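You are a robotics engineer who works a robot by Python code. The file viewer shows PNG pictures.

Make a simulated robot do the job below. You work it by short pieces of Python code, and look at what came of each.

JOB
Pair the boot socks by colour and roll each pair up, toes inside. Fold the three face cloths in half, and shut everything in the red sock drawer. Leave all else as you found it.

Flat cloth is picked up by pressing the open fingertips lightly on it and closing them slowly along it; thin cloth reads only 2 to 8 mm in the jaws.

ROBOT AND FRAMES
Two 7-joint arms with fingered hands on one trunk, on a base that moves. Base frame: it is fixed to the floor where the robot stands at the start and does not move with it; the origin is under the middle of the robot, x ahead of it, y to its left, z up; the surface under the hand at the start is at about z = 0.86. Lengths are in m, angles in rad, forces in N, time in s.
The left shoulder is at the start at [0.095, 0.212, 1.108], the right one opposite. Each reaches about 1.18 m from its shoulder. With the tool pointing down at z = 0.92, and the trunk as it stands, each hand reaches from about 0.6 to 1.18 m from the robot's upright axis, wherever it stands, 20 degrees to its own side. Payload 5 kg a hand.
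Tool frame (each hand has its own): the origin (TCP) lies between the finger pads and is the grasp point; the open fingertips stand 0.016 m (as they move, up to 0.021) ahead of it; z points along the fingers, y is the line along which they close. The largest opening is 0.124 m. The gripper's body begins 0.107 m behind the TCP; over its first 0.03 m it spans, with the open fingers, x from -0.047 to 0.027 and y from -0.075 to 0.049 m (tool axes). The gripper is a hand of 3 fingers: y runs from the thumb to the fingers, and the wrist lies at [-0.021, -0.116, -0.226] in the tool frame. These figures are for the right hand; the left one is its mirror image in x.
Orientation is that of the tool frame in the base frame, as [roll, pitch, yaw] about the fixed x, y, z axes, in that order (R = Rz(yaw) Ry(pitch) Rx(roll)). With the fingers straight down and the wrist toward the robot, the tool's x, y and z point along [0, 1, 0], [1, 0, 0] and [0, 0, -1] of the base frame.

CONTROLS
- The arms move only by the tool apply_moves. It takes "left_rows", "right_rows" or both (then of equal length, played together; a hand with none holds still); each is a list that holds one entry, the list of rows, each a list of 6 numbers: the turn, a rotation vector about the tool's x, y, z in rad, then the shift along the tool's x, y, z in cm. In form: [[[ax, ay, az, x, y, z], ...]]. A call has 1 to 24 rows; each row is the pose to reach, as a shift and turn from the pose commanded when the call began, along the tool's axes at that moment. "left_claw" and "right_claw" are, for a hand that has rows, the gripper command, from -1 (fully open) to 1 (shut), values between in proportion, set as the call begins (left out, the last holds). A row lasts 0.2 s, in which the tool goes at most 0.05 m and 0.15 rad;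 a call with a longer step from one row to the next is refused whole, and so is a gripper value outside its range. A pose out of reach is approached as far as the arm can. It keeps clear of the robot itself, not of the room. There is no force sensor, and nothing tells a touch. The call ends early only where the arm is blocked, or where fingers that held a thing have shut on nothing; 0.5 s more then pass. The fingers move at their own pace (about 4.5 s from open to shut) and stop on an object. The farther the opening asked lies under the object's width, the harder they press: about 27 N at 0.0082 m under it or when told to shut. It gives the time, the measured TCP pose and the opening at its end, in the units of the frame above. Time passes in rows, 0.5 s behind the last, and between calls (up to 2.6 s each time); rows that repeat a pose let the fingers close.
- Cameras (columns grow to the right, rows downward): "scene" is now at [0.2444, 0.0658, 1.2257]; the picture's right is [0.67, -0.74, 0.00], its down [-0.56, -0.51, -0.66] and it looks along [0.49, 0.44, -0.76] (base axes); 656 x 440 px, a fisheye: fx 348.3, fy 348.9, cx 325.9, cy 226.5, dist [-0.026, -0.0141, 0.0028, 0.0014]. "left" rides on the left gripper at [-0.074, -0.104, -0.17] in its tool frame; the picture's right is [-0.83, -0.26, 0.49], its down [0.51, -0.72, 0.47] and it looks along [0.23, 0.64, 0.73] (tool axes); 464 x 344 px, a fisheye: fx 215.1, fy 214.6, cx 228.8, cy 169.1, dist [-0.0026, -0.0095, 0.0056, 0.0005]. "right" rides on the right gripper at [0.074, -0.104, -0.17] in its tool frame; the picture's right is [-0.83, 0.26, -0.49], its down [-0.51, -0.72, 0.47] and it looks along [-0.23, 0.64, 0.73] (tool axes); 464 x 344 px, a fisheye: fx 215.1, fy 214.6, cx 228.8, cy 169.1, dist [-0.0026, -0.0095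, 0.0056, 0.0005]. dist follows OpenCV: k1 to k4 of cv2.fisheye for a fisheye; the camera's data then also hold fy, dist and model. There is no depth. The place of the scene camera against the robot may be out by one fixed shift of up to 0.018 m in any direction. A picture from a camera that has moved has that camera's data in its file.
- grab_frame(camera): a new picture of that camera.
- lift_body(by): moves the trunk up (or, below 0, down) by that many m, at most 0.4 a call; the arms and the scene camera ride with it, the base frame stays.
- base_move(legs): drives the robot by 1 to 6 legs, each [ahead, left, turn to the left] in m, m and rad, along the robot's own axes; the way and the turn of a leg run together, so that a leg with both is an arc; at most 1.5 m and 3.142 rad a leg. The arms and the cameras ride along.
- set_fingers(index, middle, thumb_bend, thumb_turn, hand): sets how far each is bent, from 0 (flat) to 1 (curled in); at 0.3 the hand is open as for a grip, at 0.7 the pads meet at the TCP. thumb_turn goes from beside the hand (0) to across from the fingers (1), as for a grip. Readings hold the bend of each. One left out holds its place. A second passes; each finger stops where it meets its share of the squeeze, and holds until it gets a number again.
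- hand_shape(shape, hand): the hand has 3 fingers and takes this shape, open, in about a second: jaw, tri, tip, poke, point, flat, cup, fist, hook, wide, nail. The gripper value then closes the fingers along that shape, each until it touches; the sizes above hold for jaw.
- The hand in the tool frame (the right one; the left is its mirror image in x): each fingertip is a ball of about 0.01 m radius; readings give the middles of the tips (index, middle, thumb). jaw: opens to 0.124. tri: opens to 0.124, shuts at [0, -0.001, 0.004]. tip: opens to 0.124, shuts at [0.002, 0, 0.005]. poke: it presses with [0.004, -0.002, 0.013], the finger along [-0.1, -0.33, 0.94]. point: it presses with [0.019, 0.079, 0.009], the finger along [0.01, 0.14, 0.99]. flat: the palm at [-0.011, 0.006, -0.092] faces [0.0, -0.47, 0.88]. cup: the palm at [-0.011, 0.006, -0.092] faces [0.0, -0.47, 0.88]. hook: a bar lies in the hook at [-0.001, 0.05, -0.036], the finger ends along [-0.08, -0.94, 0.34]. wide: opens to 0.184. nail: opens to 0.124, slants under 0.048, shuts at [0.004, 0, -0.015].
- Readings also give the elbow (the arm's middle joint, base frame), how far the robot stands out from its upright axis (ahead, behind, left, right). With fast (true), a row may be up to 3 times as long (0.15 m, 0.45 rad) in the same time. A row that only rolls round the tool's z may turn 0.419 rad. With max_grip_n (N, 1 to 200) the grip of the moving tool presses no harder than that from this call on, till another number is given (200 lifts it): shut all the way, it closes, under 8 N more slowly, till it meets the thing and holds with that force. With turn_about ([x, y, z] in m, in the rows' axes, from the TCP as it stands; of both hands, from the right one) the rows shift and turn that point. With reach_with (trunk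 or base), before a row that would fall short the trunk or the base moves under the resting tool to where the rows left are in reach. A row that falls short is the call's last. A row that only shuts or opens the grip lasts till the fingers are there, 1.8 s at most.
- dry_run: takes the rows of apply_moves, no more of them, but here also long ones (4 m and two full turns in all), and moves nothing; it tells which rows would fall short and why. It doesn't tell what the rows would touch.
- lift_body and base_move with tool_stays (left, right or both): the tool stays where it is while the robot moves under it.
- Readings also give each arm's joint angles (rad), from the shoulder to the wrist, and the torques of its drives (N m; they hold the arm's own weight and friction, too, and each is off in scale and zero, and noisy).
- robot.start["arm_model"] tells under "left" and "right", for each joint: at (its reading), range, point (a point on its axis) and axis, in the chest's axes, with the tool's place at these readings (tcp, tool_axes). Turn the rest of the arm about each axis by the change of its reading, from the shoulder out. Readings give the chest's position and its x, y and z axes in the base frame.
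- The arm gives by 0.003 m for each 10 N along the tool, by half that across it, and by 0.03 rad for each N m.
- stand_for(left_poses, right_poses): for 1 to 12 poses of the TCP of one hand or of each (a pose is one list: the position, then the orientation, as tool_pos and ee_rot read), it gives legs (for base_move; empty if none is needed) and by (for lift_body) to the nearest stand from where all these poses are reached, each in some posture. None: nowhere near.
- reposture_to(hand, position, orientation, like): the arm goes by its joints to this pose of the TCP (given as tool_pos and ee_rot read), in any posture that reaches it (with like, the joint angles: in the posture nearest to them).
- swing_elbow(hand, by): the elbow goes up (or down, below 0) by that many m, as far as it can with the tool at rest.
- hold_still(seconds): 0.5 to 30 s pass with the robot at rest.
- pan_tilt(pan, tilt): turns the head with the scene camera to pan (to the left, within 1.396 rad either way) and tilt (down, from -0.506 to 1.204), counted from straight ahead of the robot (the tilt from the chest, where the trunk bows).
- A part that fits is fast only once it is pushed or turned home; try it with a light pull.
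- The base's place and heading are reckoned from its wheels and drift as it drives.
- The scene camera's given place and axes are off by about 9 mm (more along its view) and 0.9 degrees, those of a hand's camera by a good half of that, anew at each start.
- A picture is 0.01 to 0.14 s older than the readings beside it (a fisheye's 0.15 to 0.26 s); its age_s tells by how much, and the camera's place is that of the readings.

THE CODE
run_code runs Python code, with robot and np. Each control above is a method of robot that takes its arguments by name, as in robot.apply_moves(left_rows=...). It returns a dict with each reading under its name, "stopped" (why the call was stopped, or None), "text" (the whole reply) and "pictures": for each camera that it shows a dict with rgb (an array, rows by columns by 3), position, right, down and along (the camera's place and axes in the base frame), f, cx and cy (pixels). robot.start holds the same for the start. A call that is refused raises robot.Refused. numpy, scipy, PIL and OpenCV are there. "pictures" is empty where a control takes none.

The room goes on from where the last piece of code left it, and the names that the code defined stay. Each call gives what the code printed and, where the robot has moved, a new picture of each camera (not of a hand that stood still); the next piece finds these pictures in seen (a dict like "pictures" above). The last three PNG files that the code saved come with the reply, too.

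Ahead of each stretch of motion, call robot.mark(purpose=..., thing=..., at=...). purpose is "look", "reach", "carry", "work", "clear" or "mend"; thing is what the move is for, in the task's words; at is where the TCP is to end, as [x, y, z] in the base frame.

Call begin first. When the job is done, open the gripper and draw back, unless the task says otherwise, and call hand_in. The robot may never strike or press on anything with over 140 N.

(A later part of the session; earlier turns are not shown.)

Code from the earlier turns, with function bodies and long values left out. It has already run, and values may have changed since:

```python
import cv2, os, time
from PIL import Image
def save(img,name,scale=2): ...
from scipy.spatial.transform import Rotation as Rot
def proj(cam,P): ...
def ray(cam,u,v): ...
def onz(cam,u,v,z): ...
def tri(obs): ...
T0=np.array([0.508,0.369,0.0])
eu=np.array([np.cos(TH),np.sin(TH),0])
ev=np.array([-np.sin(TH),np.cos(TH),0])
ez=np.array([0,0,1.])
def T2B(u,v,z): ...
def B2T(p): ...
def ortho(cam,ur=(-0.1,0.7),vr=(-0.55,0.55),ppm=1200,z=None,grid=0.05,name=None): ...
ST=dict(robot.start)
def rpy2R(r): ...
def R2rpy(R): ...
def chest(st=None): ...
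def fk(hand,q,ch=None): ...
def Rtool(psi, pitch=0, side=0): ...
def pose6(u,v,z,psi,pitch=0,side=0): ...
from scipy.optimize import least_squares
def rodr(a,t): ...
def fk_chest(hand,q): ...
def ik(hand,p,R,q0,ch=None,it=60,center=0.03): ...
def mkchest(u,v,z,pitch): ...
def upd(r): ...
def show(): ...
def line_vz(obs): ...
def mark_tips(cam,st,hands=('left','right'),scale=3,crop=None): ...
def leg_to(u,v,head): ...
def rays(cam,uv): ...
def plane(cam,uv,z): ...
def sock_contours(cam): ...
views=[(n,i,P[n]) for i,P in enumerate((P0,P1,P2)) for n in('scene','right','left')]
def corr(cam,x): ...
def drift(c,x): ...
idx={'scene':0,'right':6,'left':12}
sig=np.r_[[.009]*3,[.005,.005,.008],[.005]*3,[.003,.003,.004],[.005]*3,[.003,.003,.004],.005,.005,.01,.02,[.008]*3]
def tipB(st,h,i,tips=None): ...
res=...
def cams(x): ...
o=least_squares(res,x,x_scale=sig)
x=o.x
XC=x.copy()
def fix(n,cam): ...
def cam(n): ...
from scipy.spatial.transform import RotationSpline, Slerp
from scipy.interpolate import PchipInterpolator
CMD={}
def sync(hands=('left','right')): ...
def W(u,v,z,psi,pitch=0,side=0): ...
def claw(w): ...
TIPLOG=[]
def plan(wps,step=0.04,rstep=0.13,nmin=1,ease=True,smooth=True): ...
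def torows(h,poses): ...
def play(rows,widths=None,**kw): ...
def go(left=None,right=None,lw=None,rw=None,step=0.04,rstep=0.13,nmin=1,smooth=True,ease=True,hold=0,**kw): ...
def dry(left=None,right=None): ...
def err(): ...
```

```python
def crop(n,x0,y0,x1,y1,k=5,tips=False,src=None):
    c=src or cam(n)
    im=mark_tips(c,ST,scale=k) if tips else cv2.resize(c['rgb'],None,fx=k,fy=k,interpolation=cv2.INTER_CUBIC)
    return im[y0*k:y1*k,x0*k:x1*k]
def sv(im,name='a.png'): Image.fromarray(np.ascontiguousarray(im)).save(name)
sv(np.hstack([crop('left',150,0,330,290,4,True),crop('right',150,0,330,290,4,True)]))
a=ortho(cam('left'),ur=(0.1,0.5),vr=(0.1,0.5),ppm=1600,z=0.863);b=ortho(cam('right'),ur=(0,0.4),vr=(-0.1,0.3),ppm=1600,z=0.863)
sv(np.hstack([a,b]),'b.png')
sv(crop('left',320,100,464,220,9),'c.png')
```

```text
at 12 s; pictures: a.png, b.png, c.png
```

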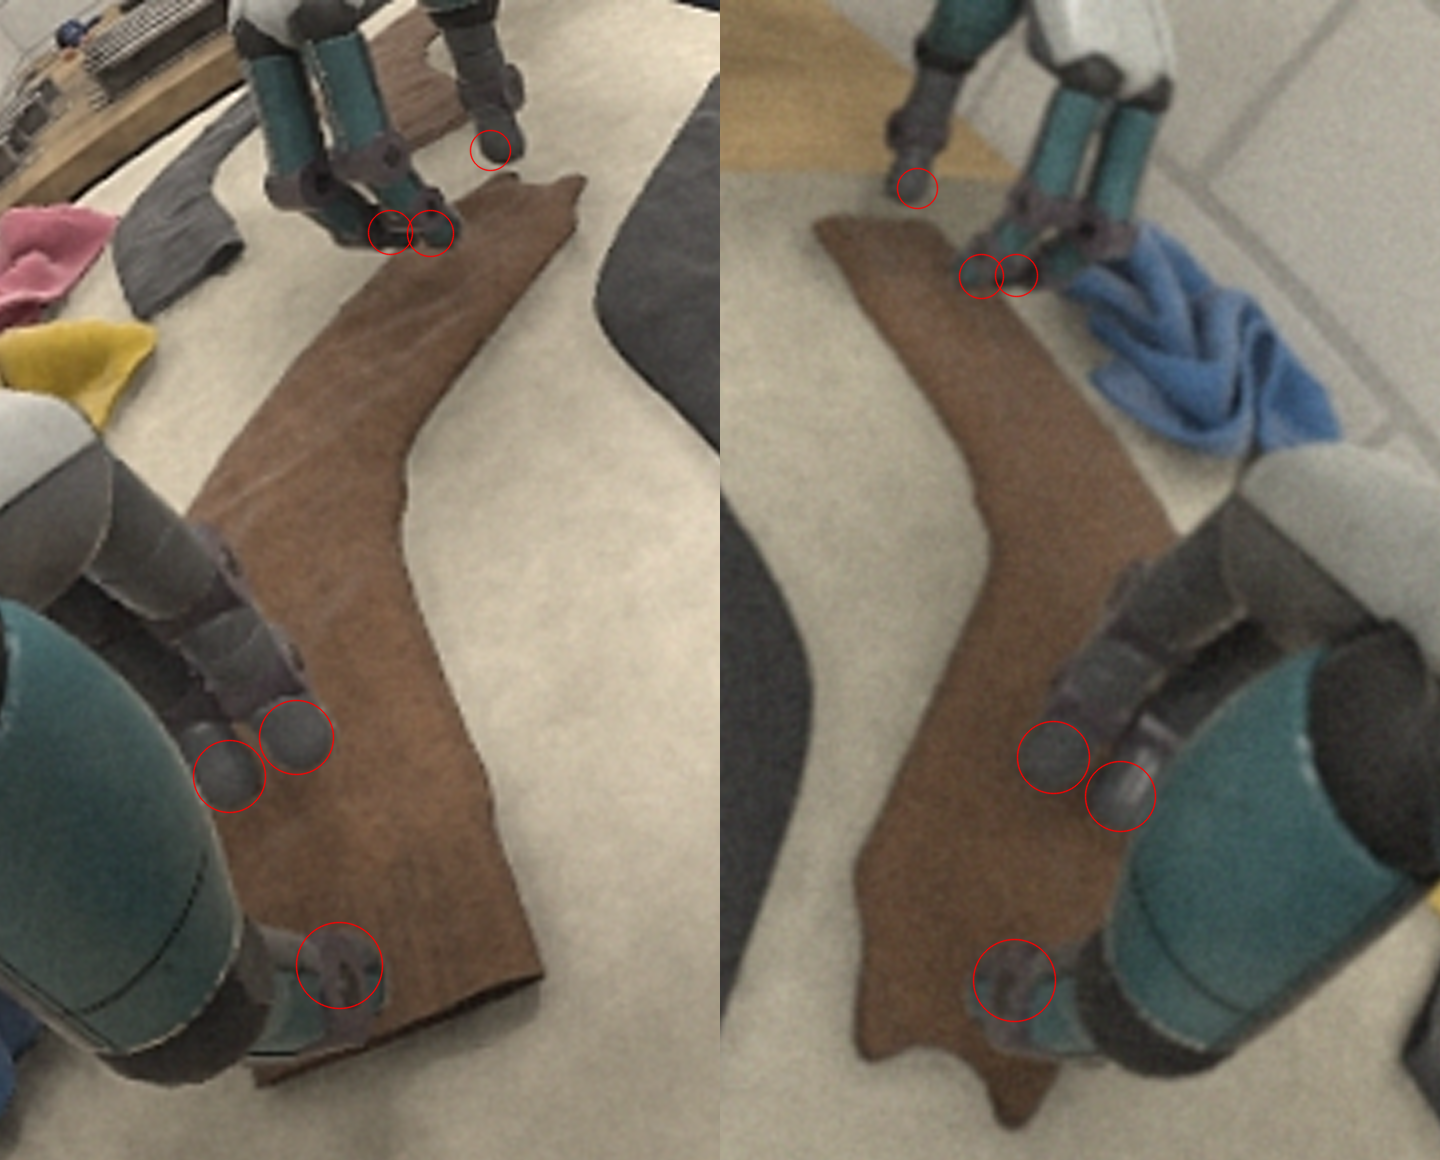

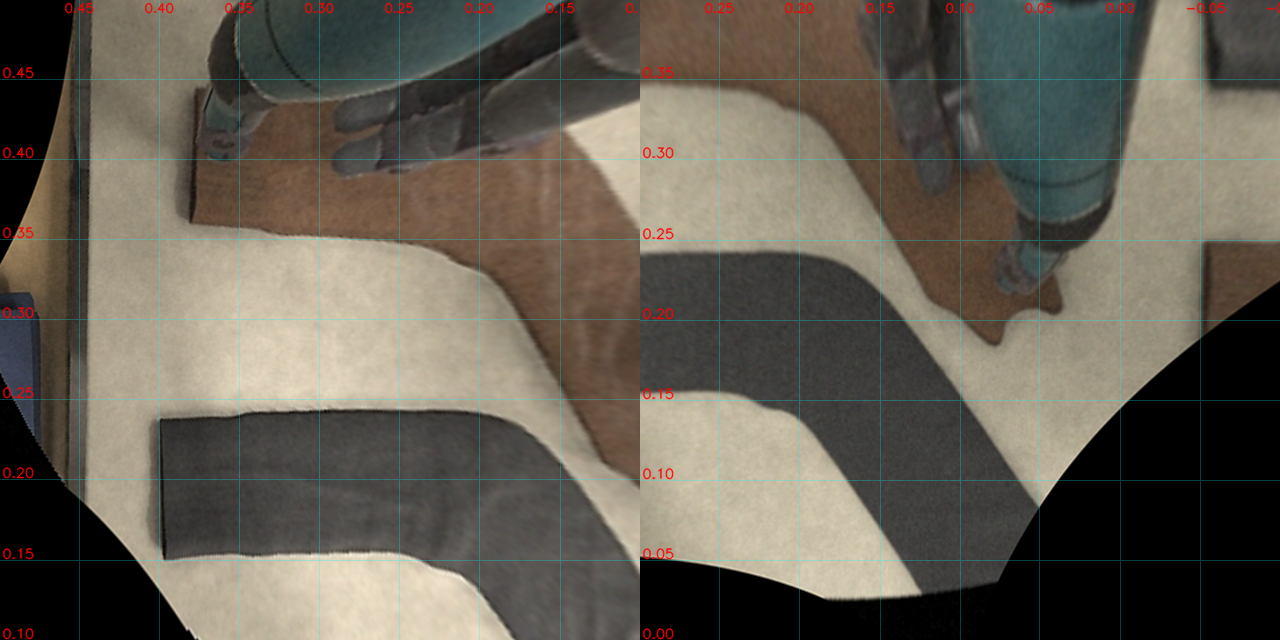

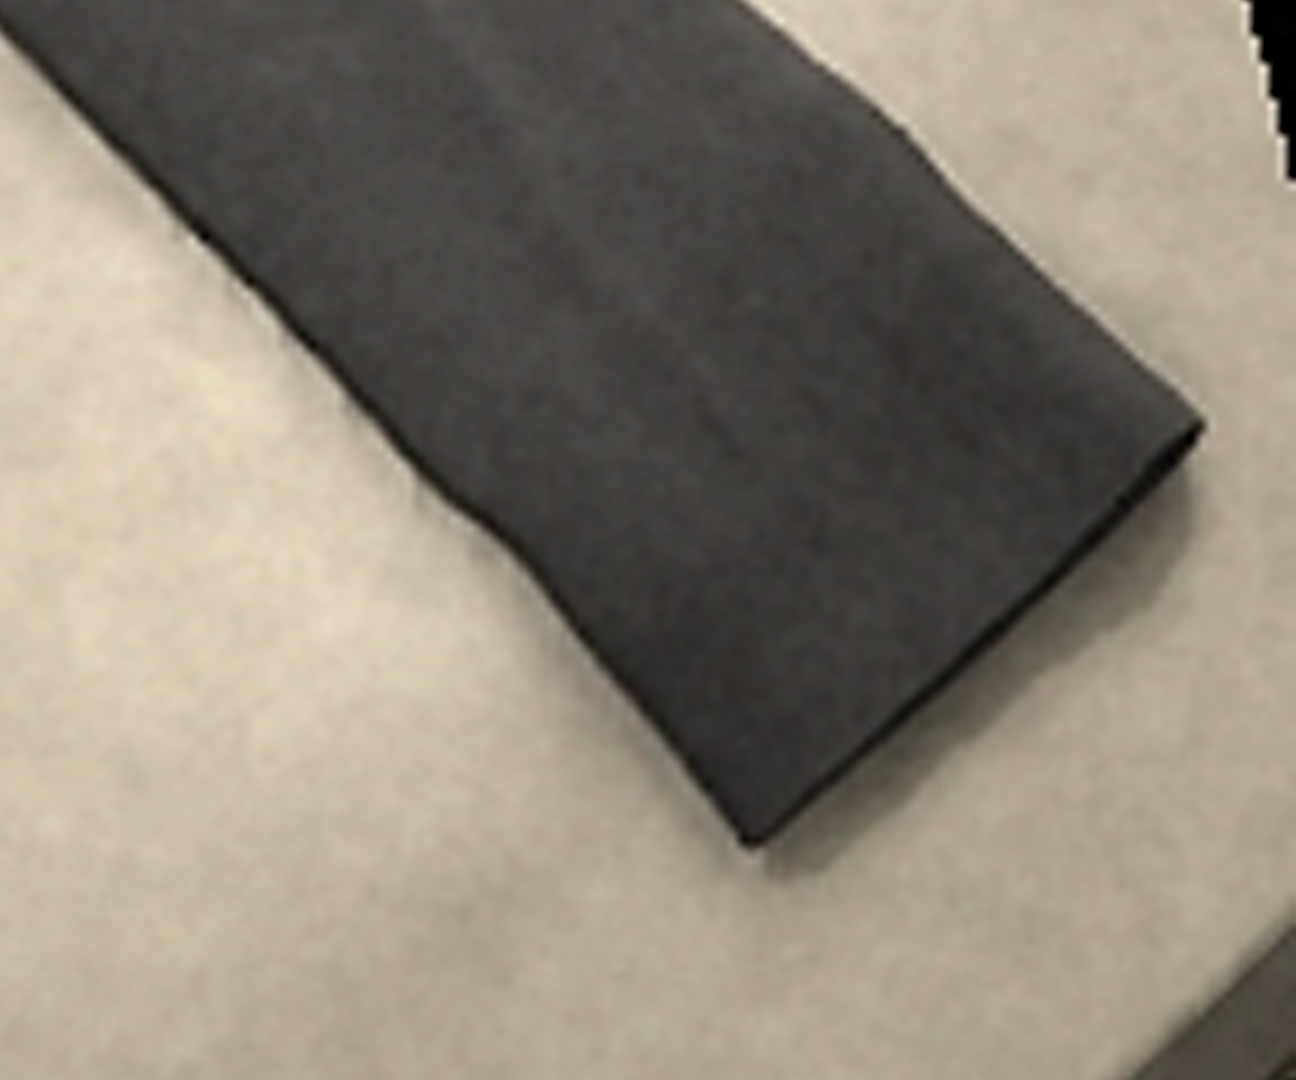

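```python
robot.mark(purpose='reach',thing='brown boot sock',at=list(T2B(.244,.09,.876)))
go(left=W(.398,.335,.8755,-90,-2),right=W(.244,.09,.8755,31,-1),step=0.008,ease=False)
err();print(ST['left_fingertips'],ST['right_fingertips'])
sv(np.hstack([crop('left',150,0,330,290,4,True),crop('right',150,0,330,290,4,True)]))
```

```text
left T [0.3975 0.3341 0.8768] dev mm [-0.5 -0.9  1.3] rot [0.003 0.003 0.002] w 0.0439 tips z [0.8724, 0.8726, 0.873] tq [49.46, 7.65, 8.81, 8.46, 0.57, -0.2, 0.11]
right T [0.2429 0.0903 0.876 ] dev mm [-1.1  0.3  0.5] rot [-0.001  0.003 -0.002] w 0.0449 tips z [0.872, 0.8718, 0.8714] tq [30.36, -2.28, 11.81, -0.47, -0.66, 0.85, -0.1]
[[-0.0074, 0.0316, 0.0054], [0.0149, 0.0318, 0.0053], [-0.0008, -0.0333, 0.0027]] [[0.008, 0.0323, 0.0046], [-0.015, 0.0319, 0.0047], [0.0001, -0.0324, 0.004]]
at 13 s; pictures: scene, right, left, a.png
```

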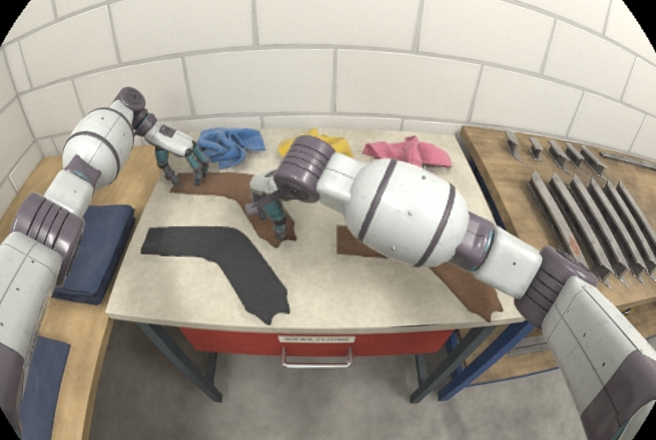

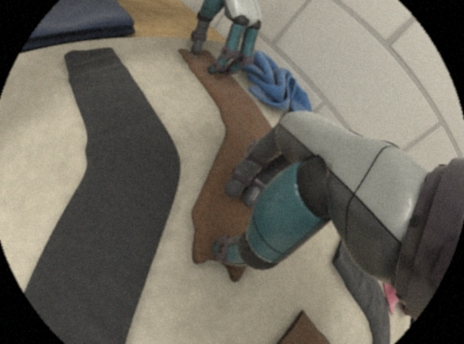

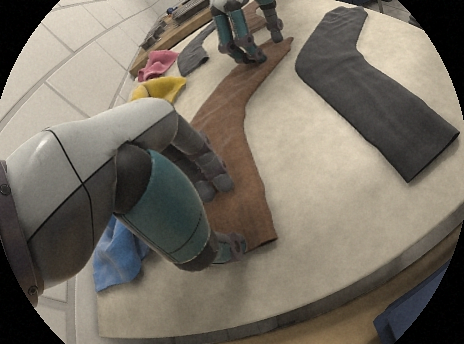

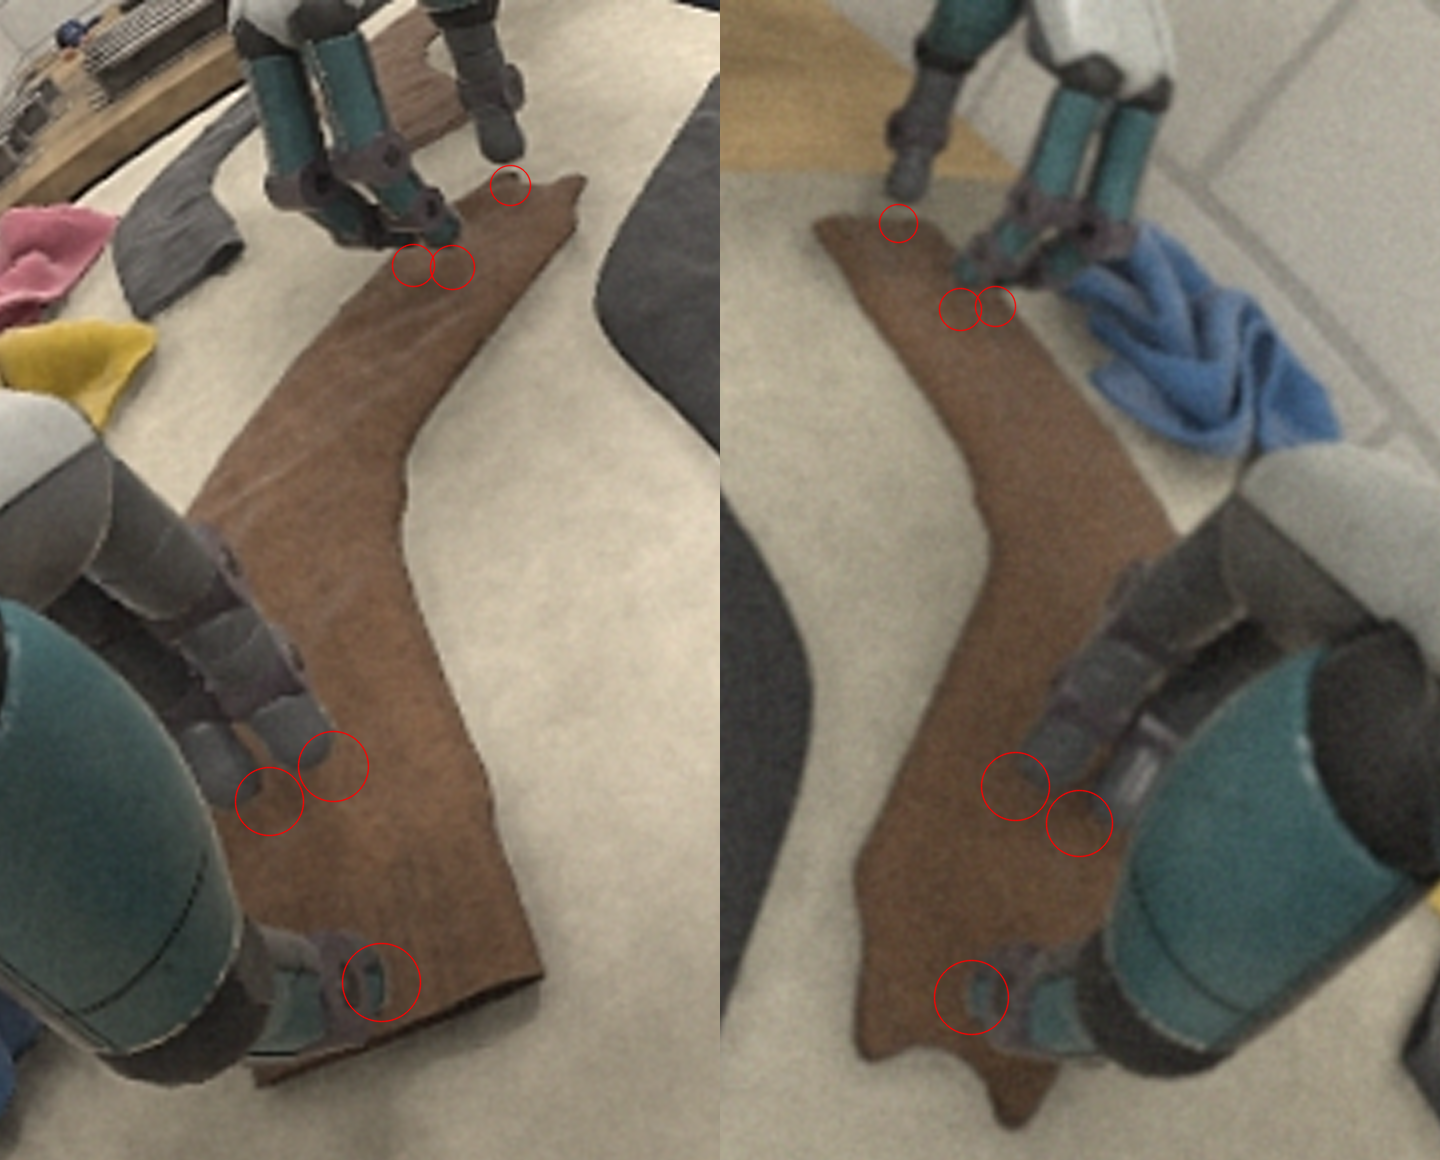

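```python
PIC={}
def snap(*names):
    for n in names or('scene','left','right'):
        r=robot.grab_frame(camera=n);PIC[n]=fix(n,r['pictures'][n])
def cam(n): return PIC[n]
def use_seen():
    for n in seen: PIC[n]=fix(n,seen[n])
use_seen()
sv(np.hstack([crop('left',170,0,310,290,4),crop('right',160,0,300,290,4)]))
```

```text
at 13 s; pictures: a.png
```

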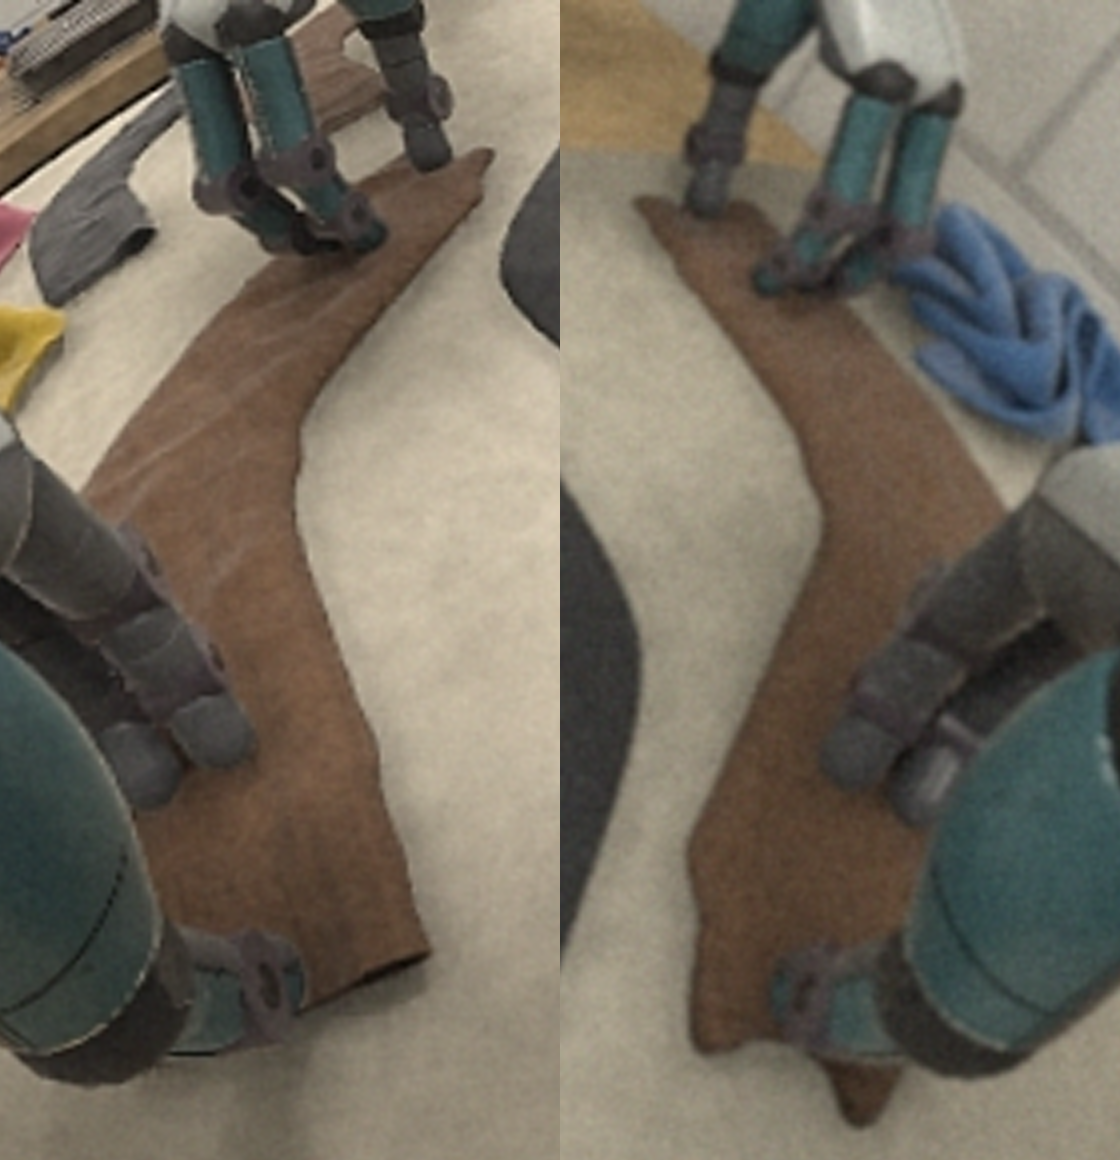

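```python
robot.mark(purpose='reach',thing='brown boot sock',at=list(T2B(.244,.09,.873)))
l=W(.398,.335,.8725,-90,-2);r_=W(.244,.09,.8725,31,-1)
play({'left':[l]*10,'right':[r_]*10},{'left':0,'right':0})
err();print(ST['left_fingertips'],ST['right_fingertips'])
snap('left','right')
sv(np.hstack([crop('left',170,0,310,290,4),crop('right',160,0,300,290,4)]))
```

```text
left T [0.3972 0.3345 0.8759] dev mm [-0.8 -0.5  3.4] rot [0.003 0.003 0.002] w 0.0 tips z [0.8712, 0.8732, 0.8729] tq [48.13, 8.33, 8.67, 9.1, 0.43, 0.24, 0.12]
right T [0.2426 0.0909 0.875 ] dev mm [-1.4  0.9  2.5] rot [-0.003  0.003 -0.002] w 0.0 tips z [0.8689, 0.8704, 0.8708] tq [29.41, 0.41, 8.42, -2.4, -0.58, 0.05, -0.19]
[[-0.01, 0.0039, 0.0048], [0.0142, 0.0014, 0.0028], [0.0017, -0.0124, 0.0026]] [[0.0035, 0.0069, 0.0063], [-0.0157, 0.003, 0.0046], [-0.0019, -0.0123, 0.0039]]
at 16 s; pictures: scene, right, left, a.png
```

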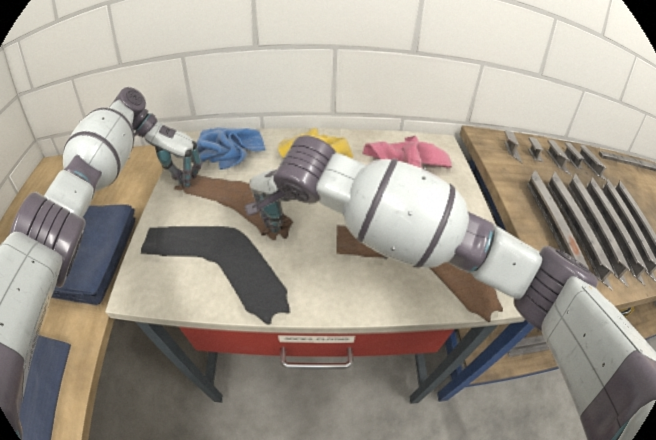

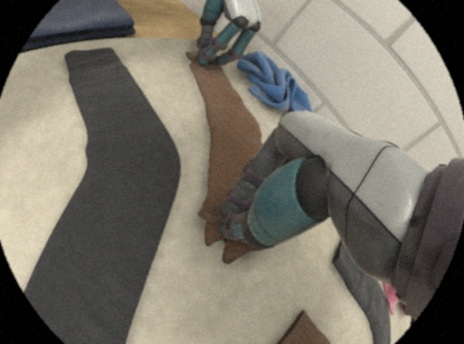

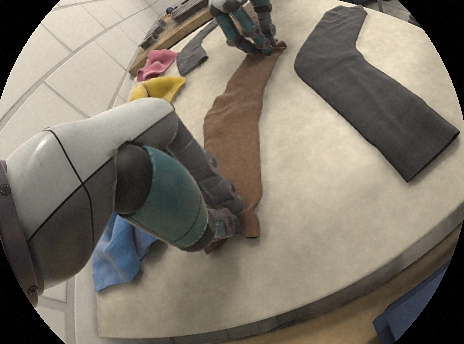

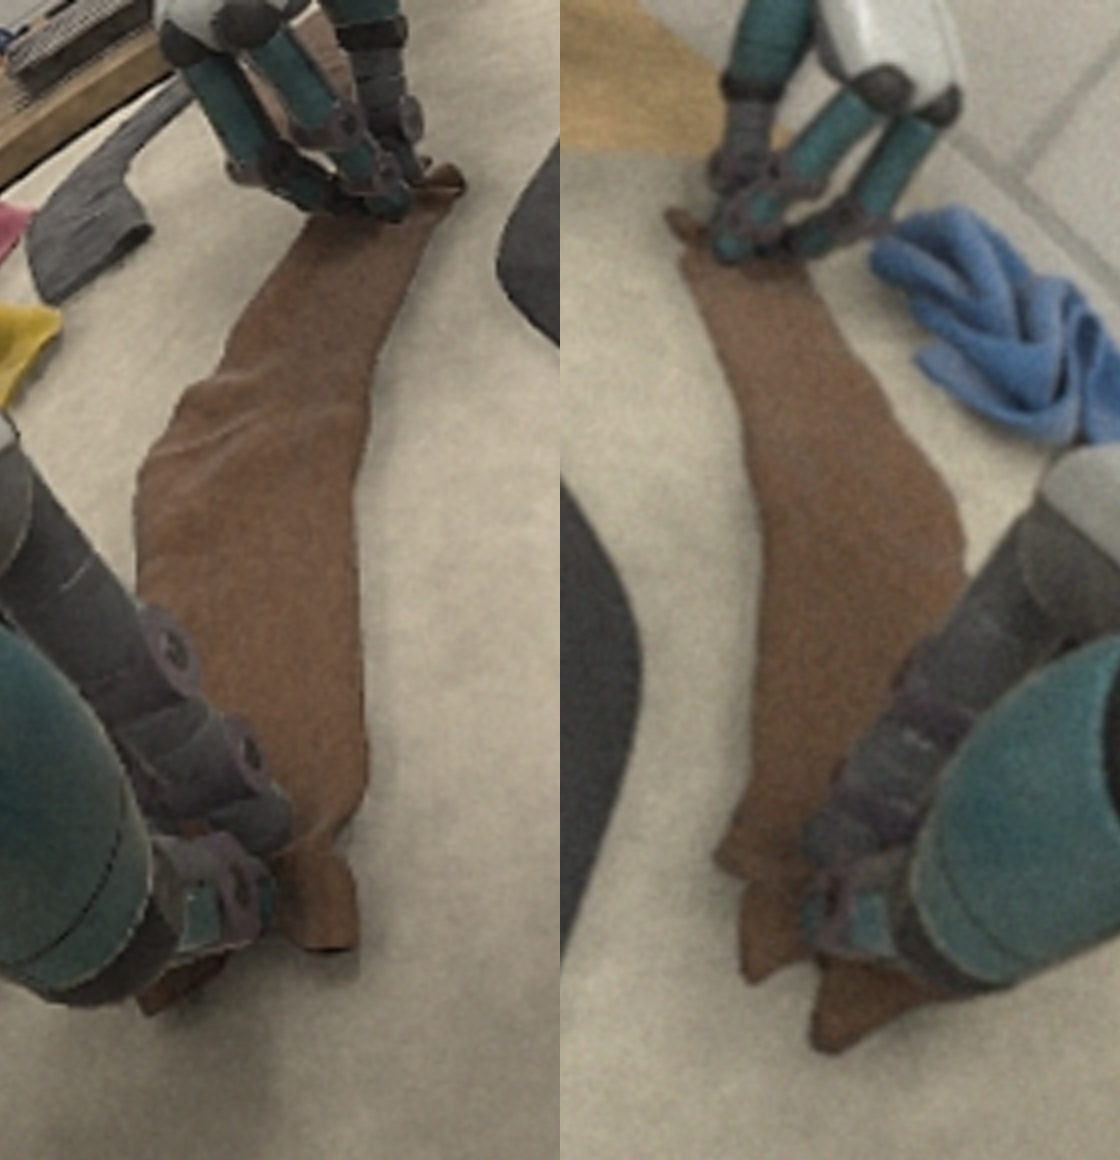

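```python
robot.mark(purpose='carry',thing='brown boot sock',at=list(T2B(.085,-.335,.97)))
go(left=[W(.396,.325,.90,-90,-2),W(.385,.30,.975,-90,0),W(.30,.09,.99,-90,0),W(.245,-.135,.975,-90,0)],
   right=[W(.25,.094,.90,31,-1),W(.245,.085,.975,31,0),W(.16,-.12,.99,32,0),W(.107,-.343,.975,32,0)],step=0.03)
err()
```

```text
left T [ 0.2445 -0.1353  0.9754] dev mm [-0.5 -0.3  0.4] rot [ 0.002  0.002 -0.002] w 0.0 tips z [0.9706, 0.9726, 0.9728] tq [46.65, -3.67, 15.12, 8.8, 0.35, 0.94, 0.06]
right T [ 0.1066 -0.3426  0.9748] dev mm [-0.4  0.4 -0.2] rot [0.001 0.006 0.001] w 0.0 tips z [0.9697, 0.9714, 0.9711] tq [18.69, 23.93, 10.89, -3.35, -0.19, 0.81, -0.27]
at 21 s; pictures: scene, right, left
```

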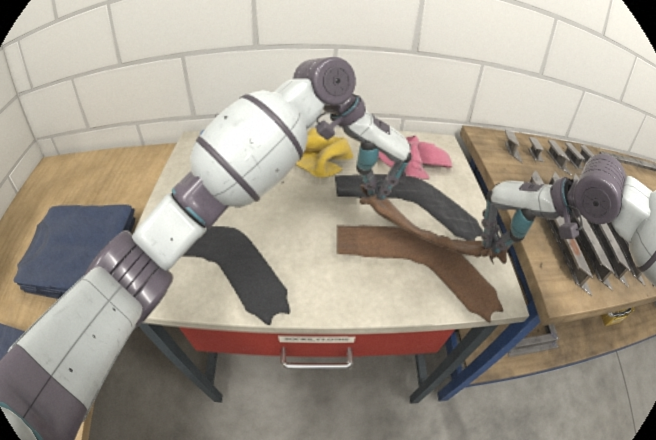

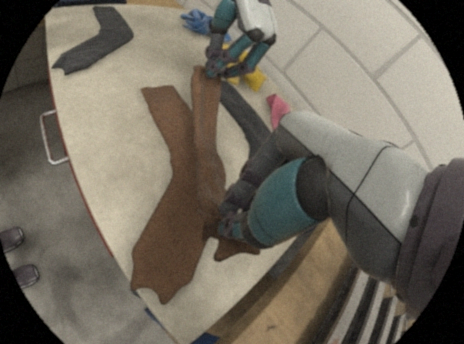

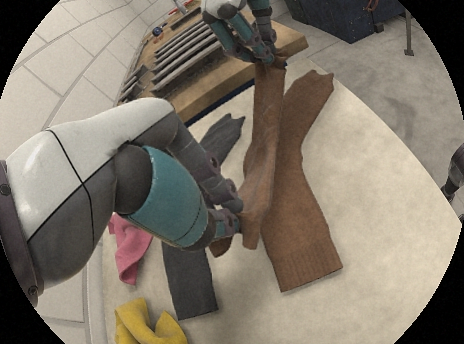

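```python
use_seen()
def overlay(im,c,pts,x0,y0,k,col=(0,255,0),labels=None):
    im=np.ascontiguousarray(im)
    for i,p in enumerate(pts):
        uv=(proj(c,T2B(*p))+.5-[x0,y0])*k;cv2.circle(im,(int(uv[0]),int(uv[1])),3,col,-1)
        if labels:cv2.putText(im,str(labels[i]),(int(uv[0])+4,int(uv[1])-4),0,0.45,col,1,cv2.LINE_AA)
    return im
sv(crop('scene',320,160,530,330,6))
sv(np.hstack([crop('left',190,40,350,300,4),crop('right',120,50,280,310,4)]),'b.png')
```

```text
at 21 s; pictures: a.png, b.png
```

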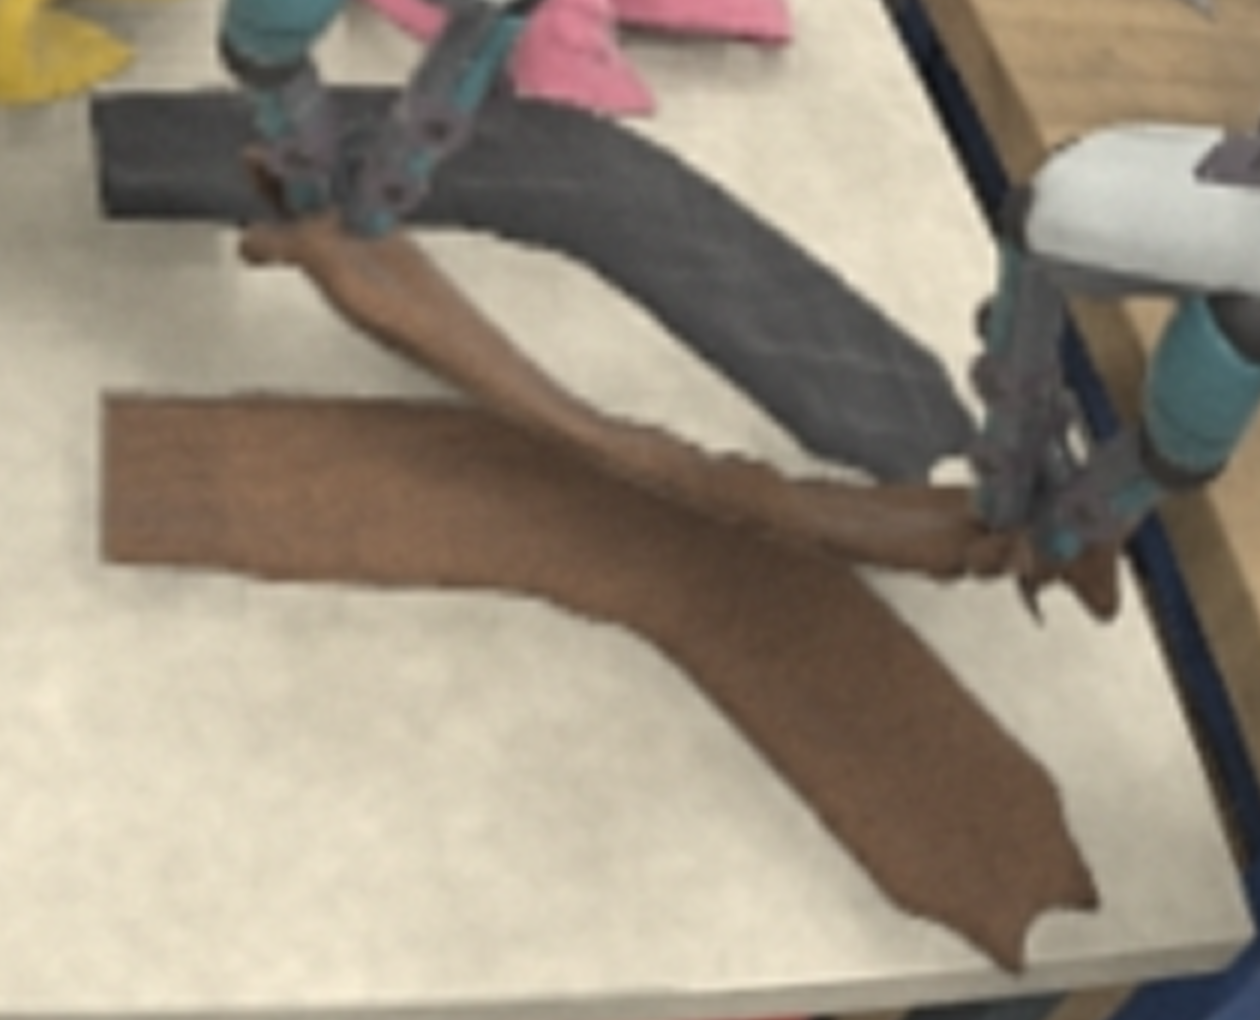

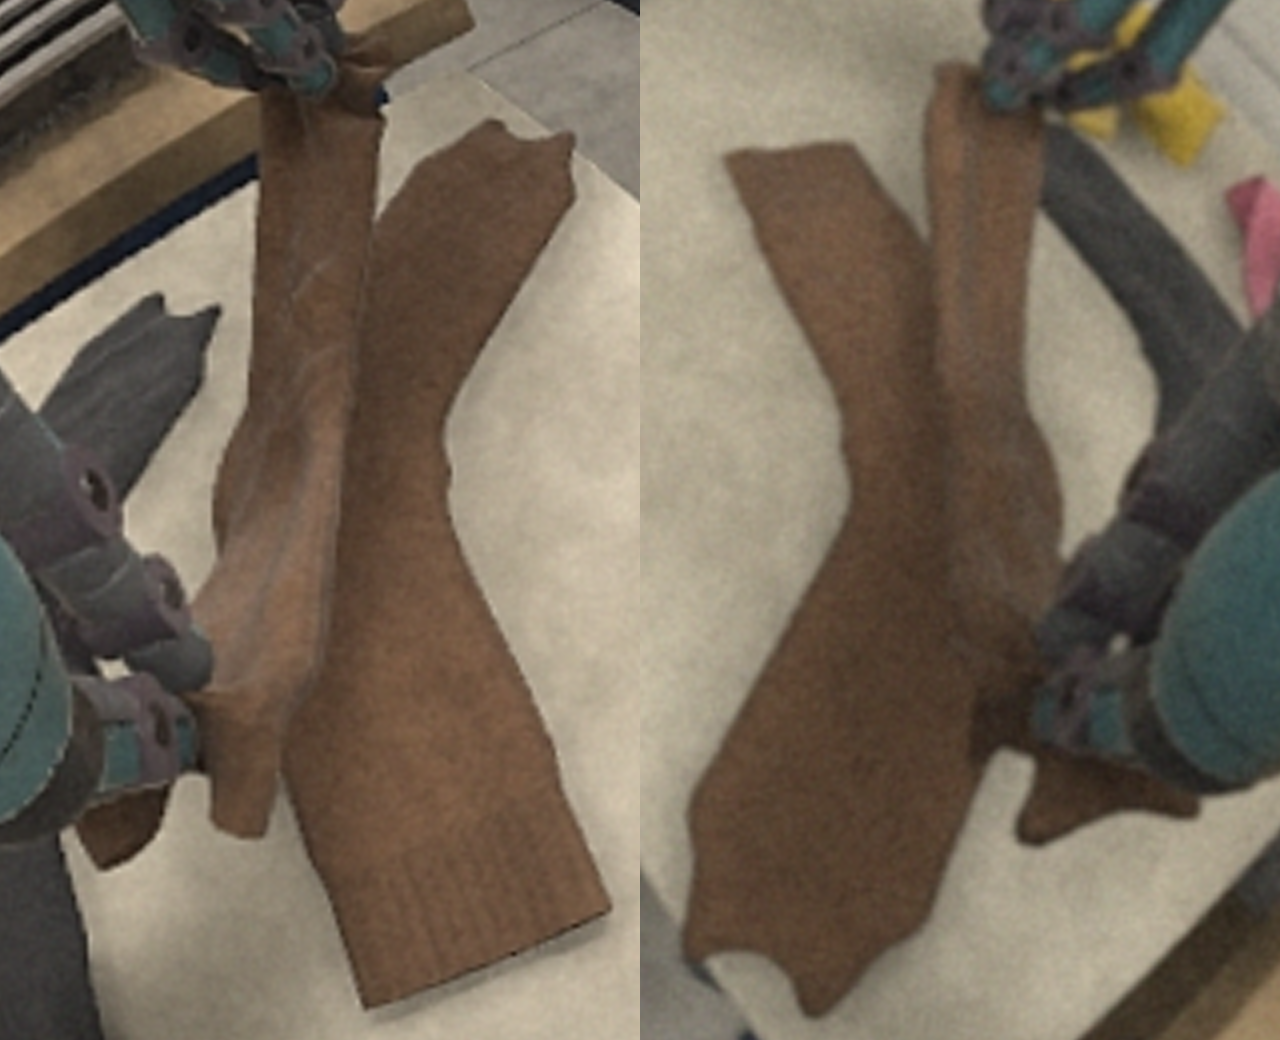

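```python
def px(x0,y0,k,a,b): return (x0+(a+.5)/k-.5,y0+(b+.5)/k-.5)
def triT(*obs):
    p,e=tri([(cam(n),*uv) for n,uv in obs]);return B2T(p).round(3),e
print('outer heel',triT(('scene',px(320,160,6,690,455)),('left',px(190,40,4,213,500)),('right',px(120,50,4,1060-640,500))))
print('inner heel',triT(('scene',px(320,160,6,670,500)),('left',px(190,40,4,347,480)),('right',px(120,50,4,945-640,480))))
```

```text
outer heel (array([ 0.236, -0.279,  0.846]), [array([-0.8, -0.9]), array([ 0.7, -0.5]), array([0., 1.])])
inner heel (array([ 0.183, -0.249,  0.863]), [array([-3.1,  4.7]), array([-4.3, -4. ]), array([ 2. , -1.9])])
at 21 s; pictures: none, as the robot has not moved
```

```python
err()
for z in(0.885,0.90,0.915):
    print(z,[B2T(plane(cam(n),np.array(uv),z)).round(3)[:2] for n,uv in(('scene',px(320,160,6,690,455)),('left',px(190,40,4,213,500)),('right',px(120,50,4,420,500)))])
```

```text
left T [ 0.2445 -0.1353  0.9754] dev mm [-0.5 -0.3  0.4] rot [ 0.002  0.002 -0.002] w 0.0 tips z [0.9706, 0.9726, 0.9728] tq [46.65, -3.67, 15.12, 8.8, 0.35, 0.94, 0.06]
right T [ 0.1066 -0.3426  0.9748] dev mm [-0.4  0.4 -0.2] rot [0.001 0.006 0.001] w 0.0 tips z [0.9697, 0.9714, 0.9711] tq [18.69, 23.93, 10.89, -3.35, -0.19, 0.81, -0.27]
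0.885 [array([ 0.2  , -0.262]), array([ 0.229, -0.247]), array([ 0.204, -0.285])]
0.9 [array([ 0.187, -0.255]), array([ 0.226, -0.234]), array([ 0.191, -0.288])]
0.915 [array([ 0.174, -0.248]), array([ 0.222, -0.222]), array([ 0.179, -0.29 ])]
at 21 s; pictures: none, as the robot has not moved
```

```python
robot.mark(purpose='carry',thing='brown boot sock',at=list(T2B(.067,-.326,.882)))
go(left=[W(.268,-.149,.955,-90),W(.248,-.140,.925,-90,-1),W(.222,-.126,.897,-90,-2),W(.205,-.118,.882,-90,-2)],
   right=[W(.130,-.356,.955,32),W(.110,-.347,.925,32),W(.084,-.334,.897,32,-1),W(.066,-.326,.882,32,-1)],step=0.018)
err();snap()
ortho(cam('scene'),ur=(-0.05,0.35),vr=(-0.47,0.03),ppm=2000,z=0.866,name='a.png')
sv(np.hstack([crop('left',170,0,330,290,4),crop('right',140,0,300,290,4)]),'b.png')
```

```text
left T [ 0.2047 -0.1178  0.883 ] dev mm [-0.3  0.2  1. ] rot [ 0.     0.003 -0.004] w 0.0 tips z [0.8783, 0.8803, 0.88] tq [43.02, -3.58, 14.19, 10.78, 0.62, 0.86, 0.04]
right T [ 0.0655 -0.3256  0.8814] dev mm [-0.5  0.4 -0.6] rot [-0.     0.002  0.002] w 0.0 tips z [0.8764, 0.8781, 0.8775] tq [16.26, 27.65, 10.55, -1.93, -0.08, 0.97, -0.23]
at 23 s; pictures: scene, right, left, a.png, b.png
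```

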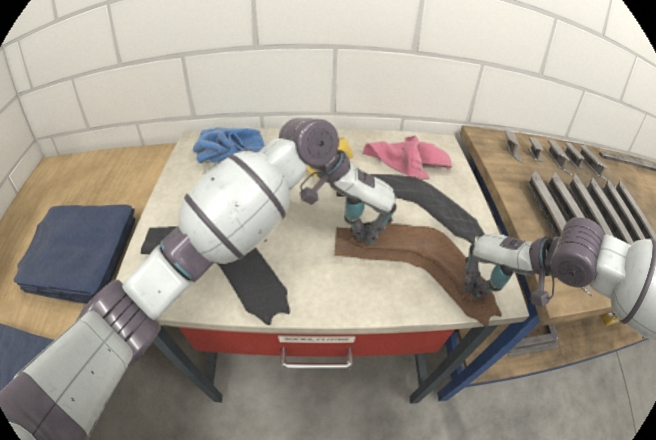

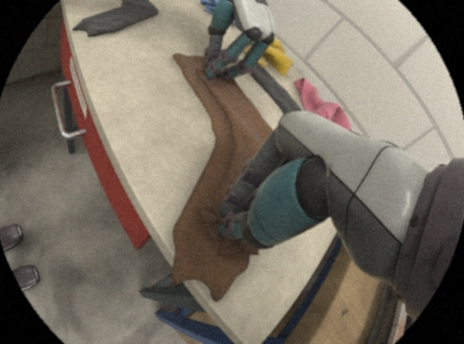

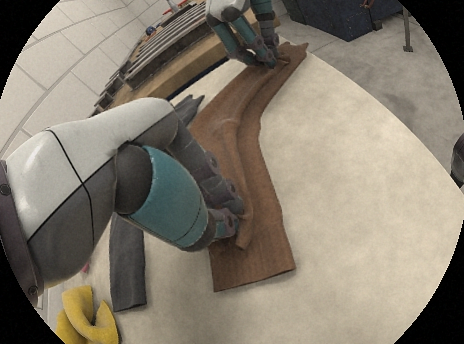

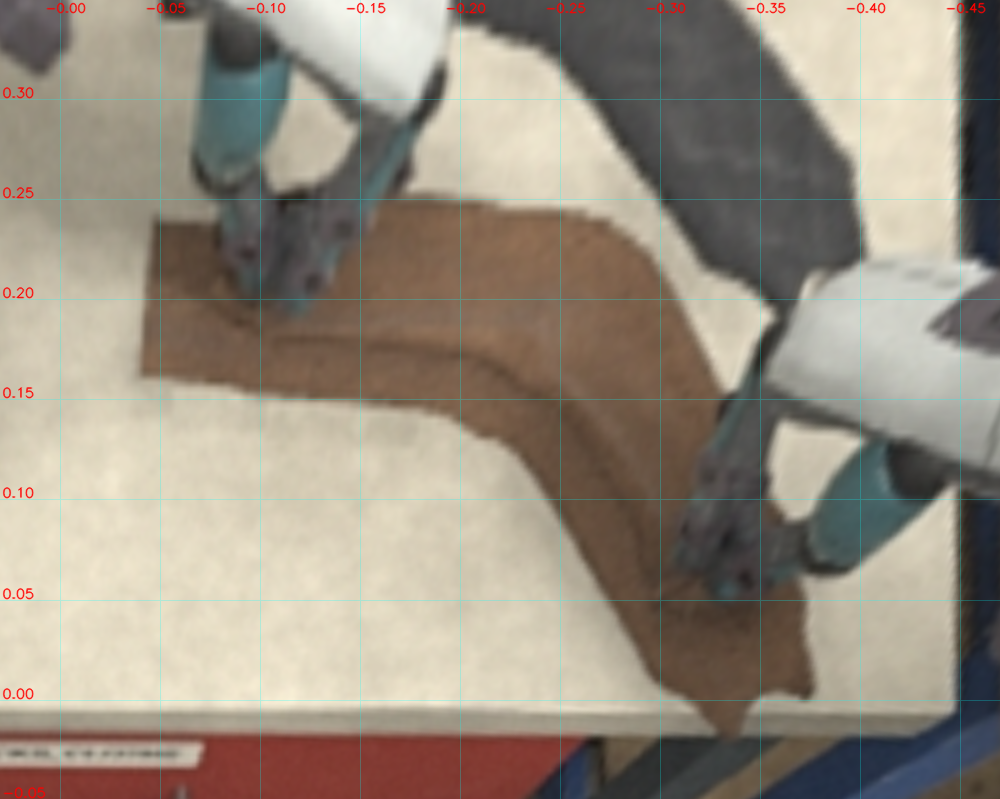

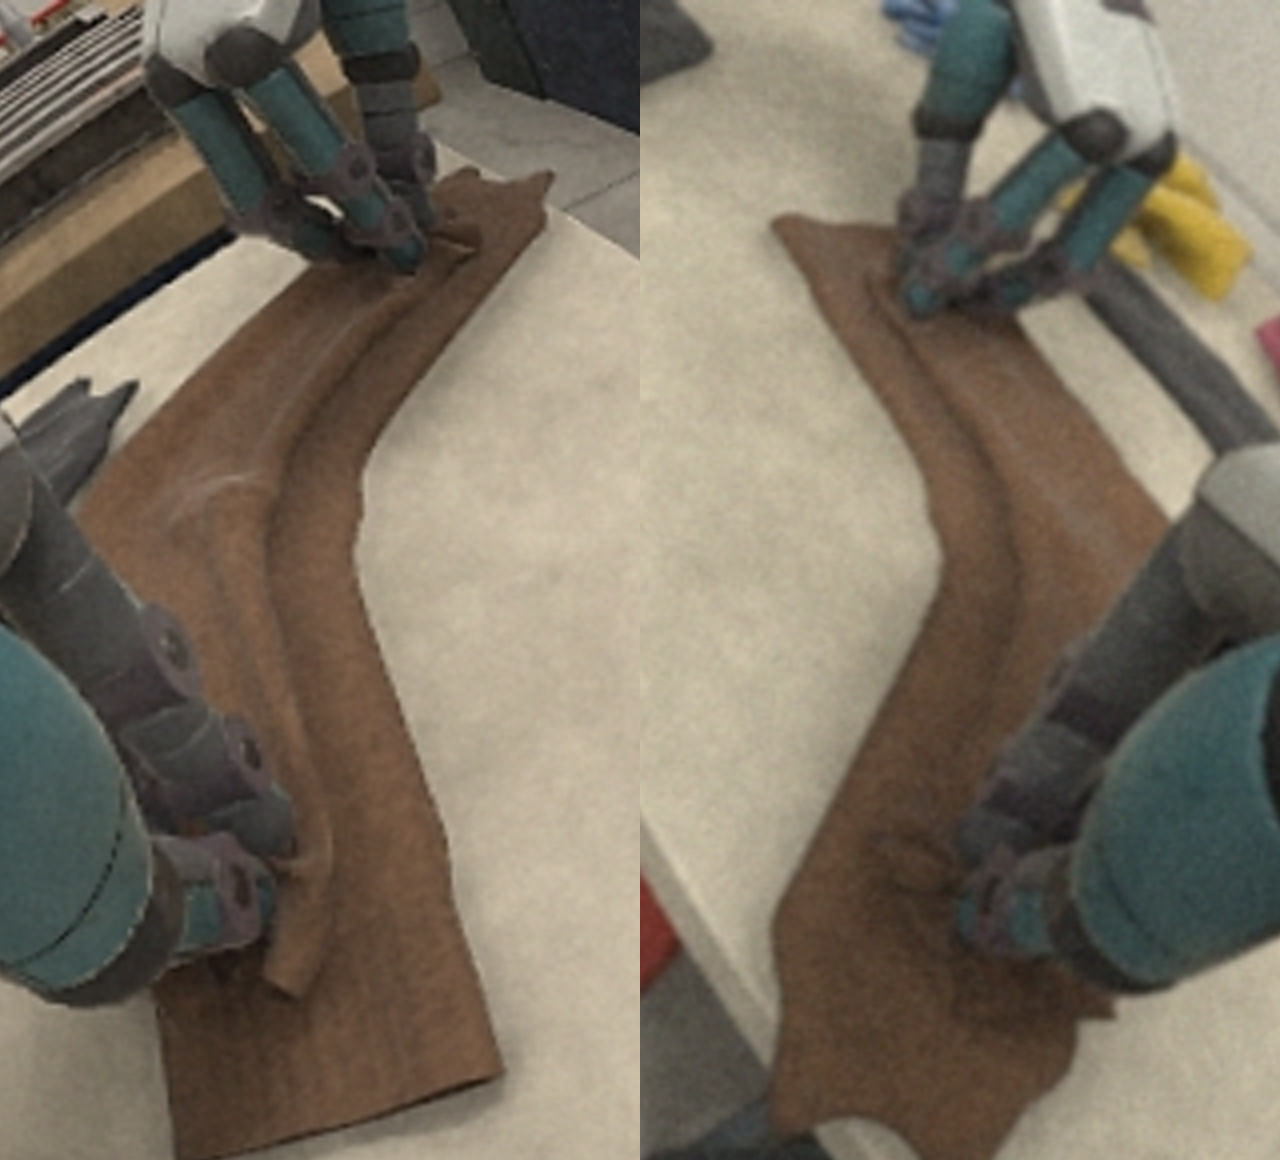

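```python
robot.mark(purpose='work',thing='brown boot socks',at=list(T2B(.038,-.333,.880)))
go(left=W(.196,-.091,.8795,-90,-2),right=W(.038,-.333,.880,32,-1),lw=0.045,rw=0.045,nmin=9,ease=False)
err();snap()
ortho(cam('scene'),ur=(-0.05,0.35),vr=(-0.47,0.03),ppm=2000,z=0.866,name='a.png')
sv(np.hstack([crop('left',170,0,330,290,4),crop('right',140,0,300,290,4)]),'b.png')
```

```text
left T [ 0.1963 -0.0913  0.88  ] dev mm [ 0.3 -0.3  0.5] rot [ 0.     0.002 -0.004] w 0.0445 tips z [0.8759, 0.877, 0.8749] tq [41.72, -1.13, 14.48, 11.18, 0.6, 0.75, 0.22]
right T [ 0.0382 -0.3329  0.8801] dev mm [0.2 0.1 0.1] rot [-0.     0.004  0.002] w 0.0452 tips z [0.8753, 0.8759, 0.8766] tq [14.49, 30.9, 9.42, -3.28, 0.14, 0.93, -0.28]
at 26 s; pictures: scene, right, left, a.png, b.png
```

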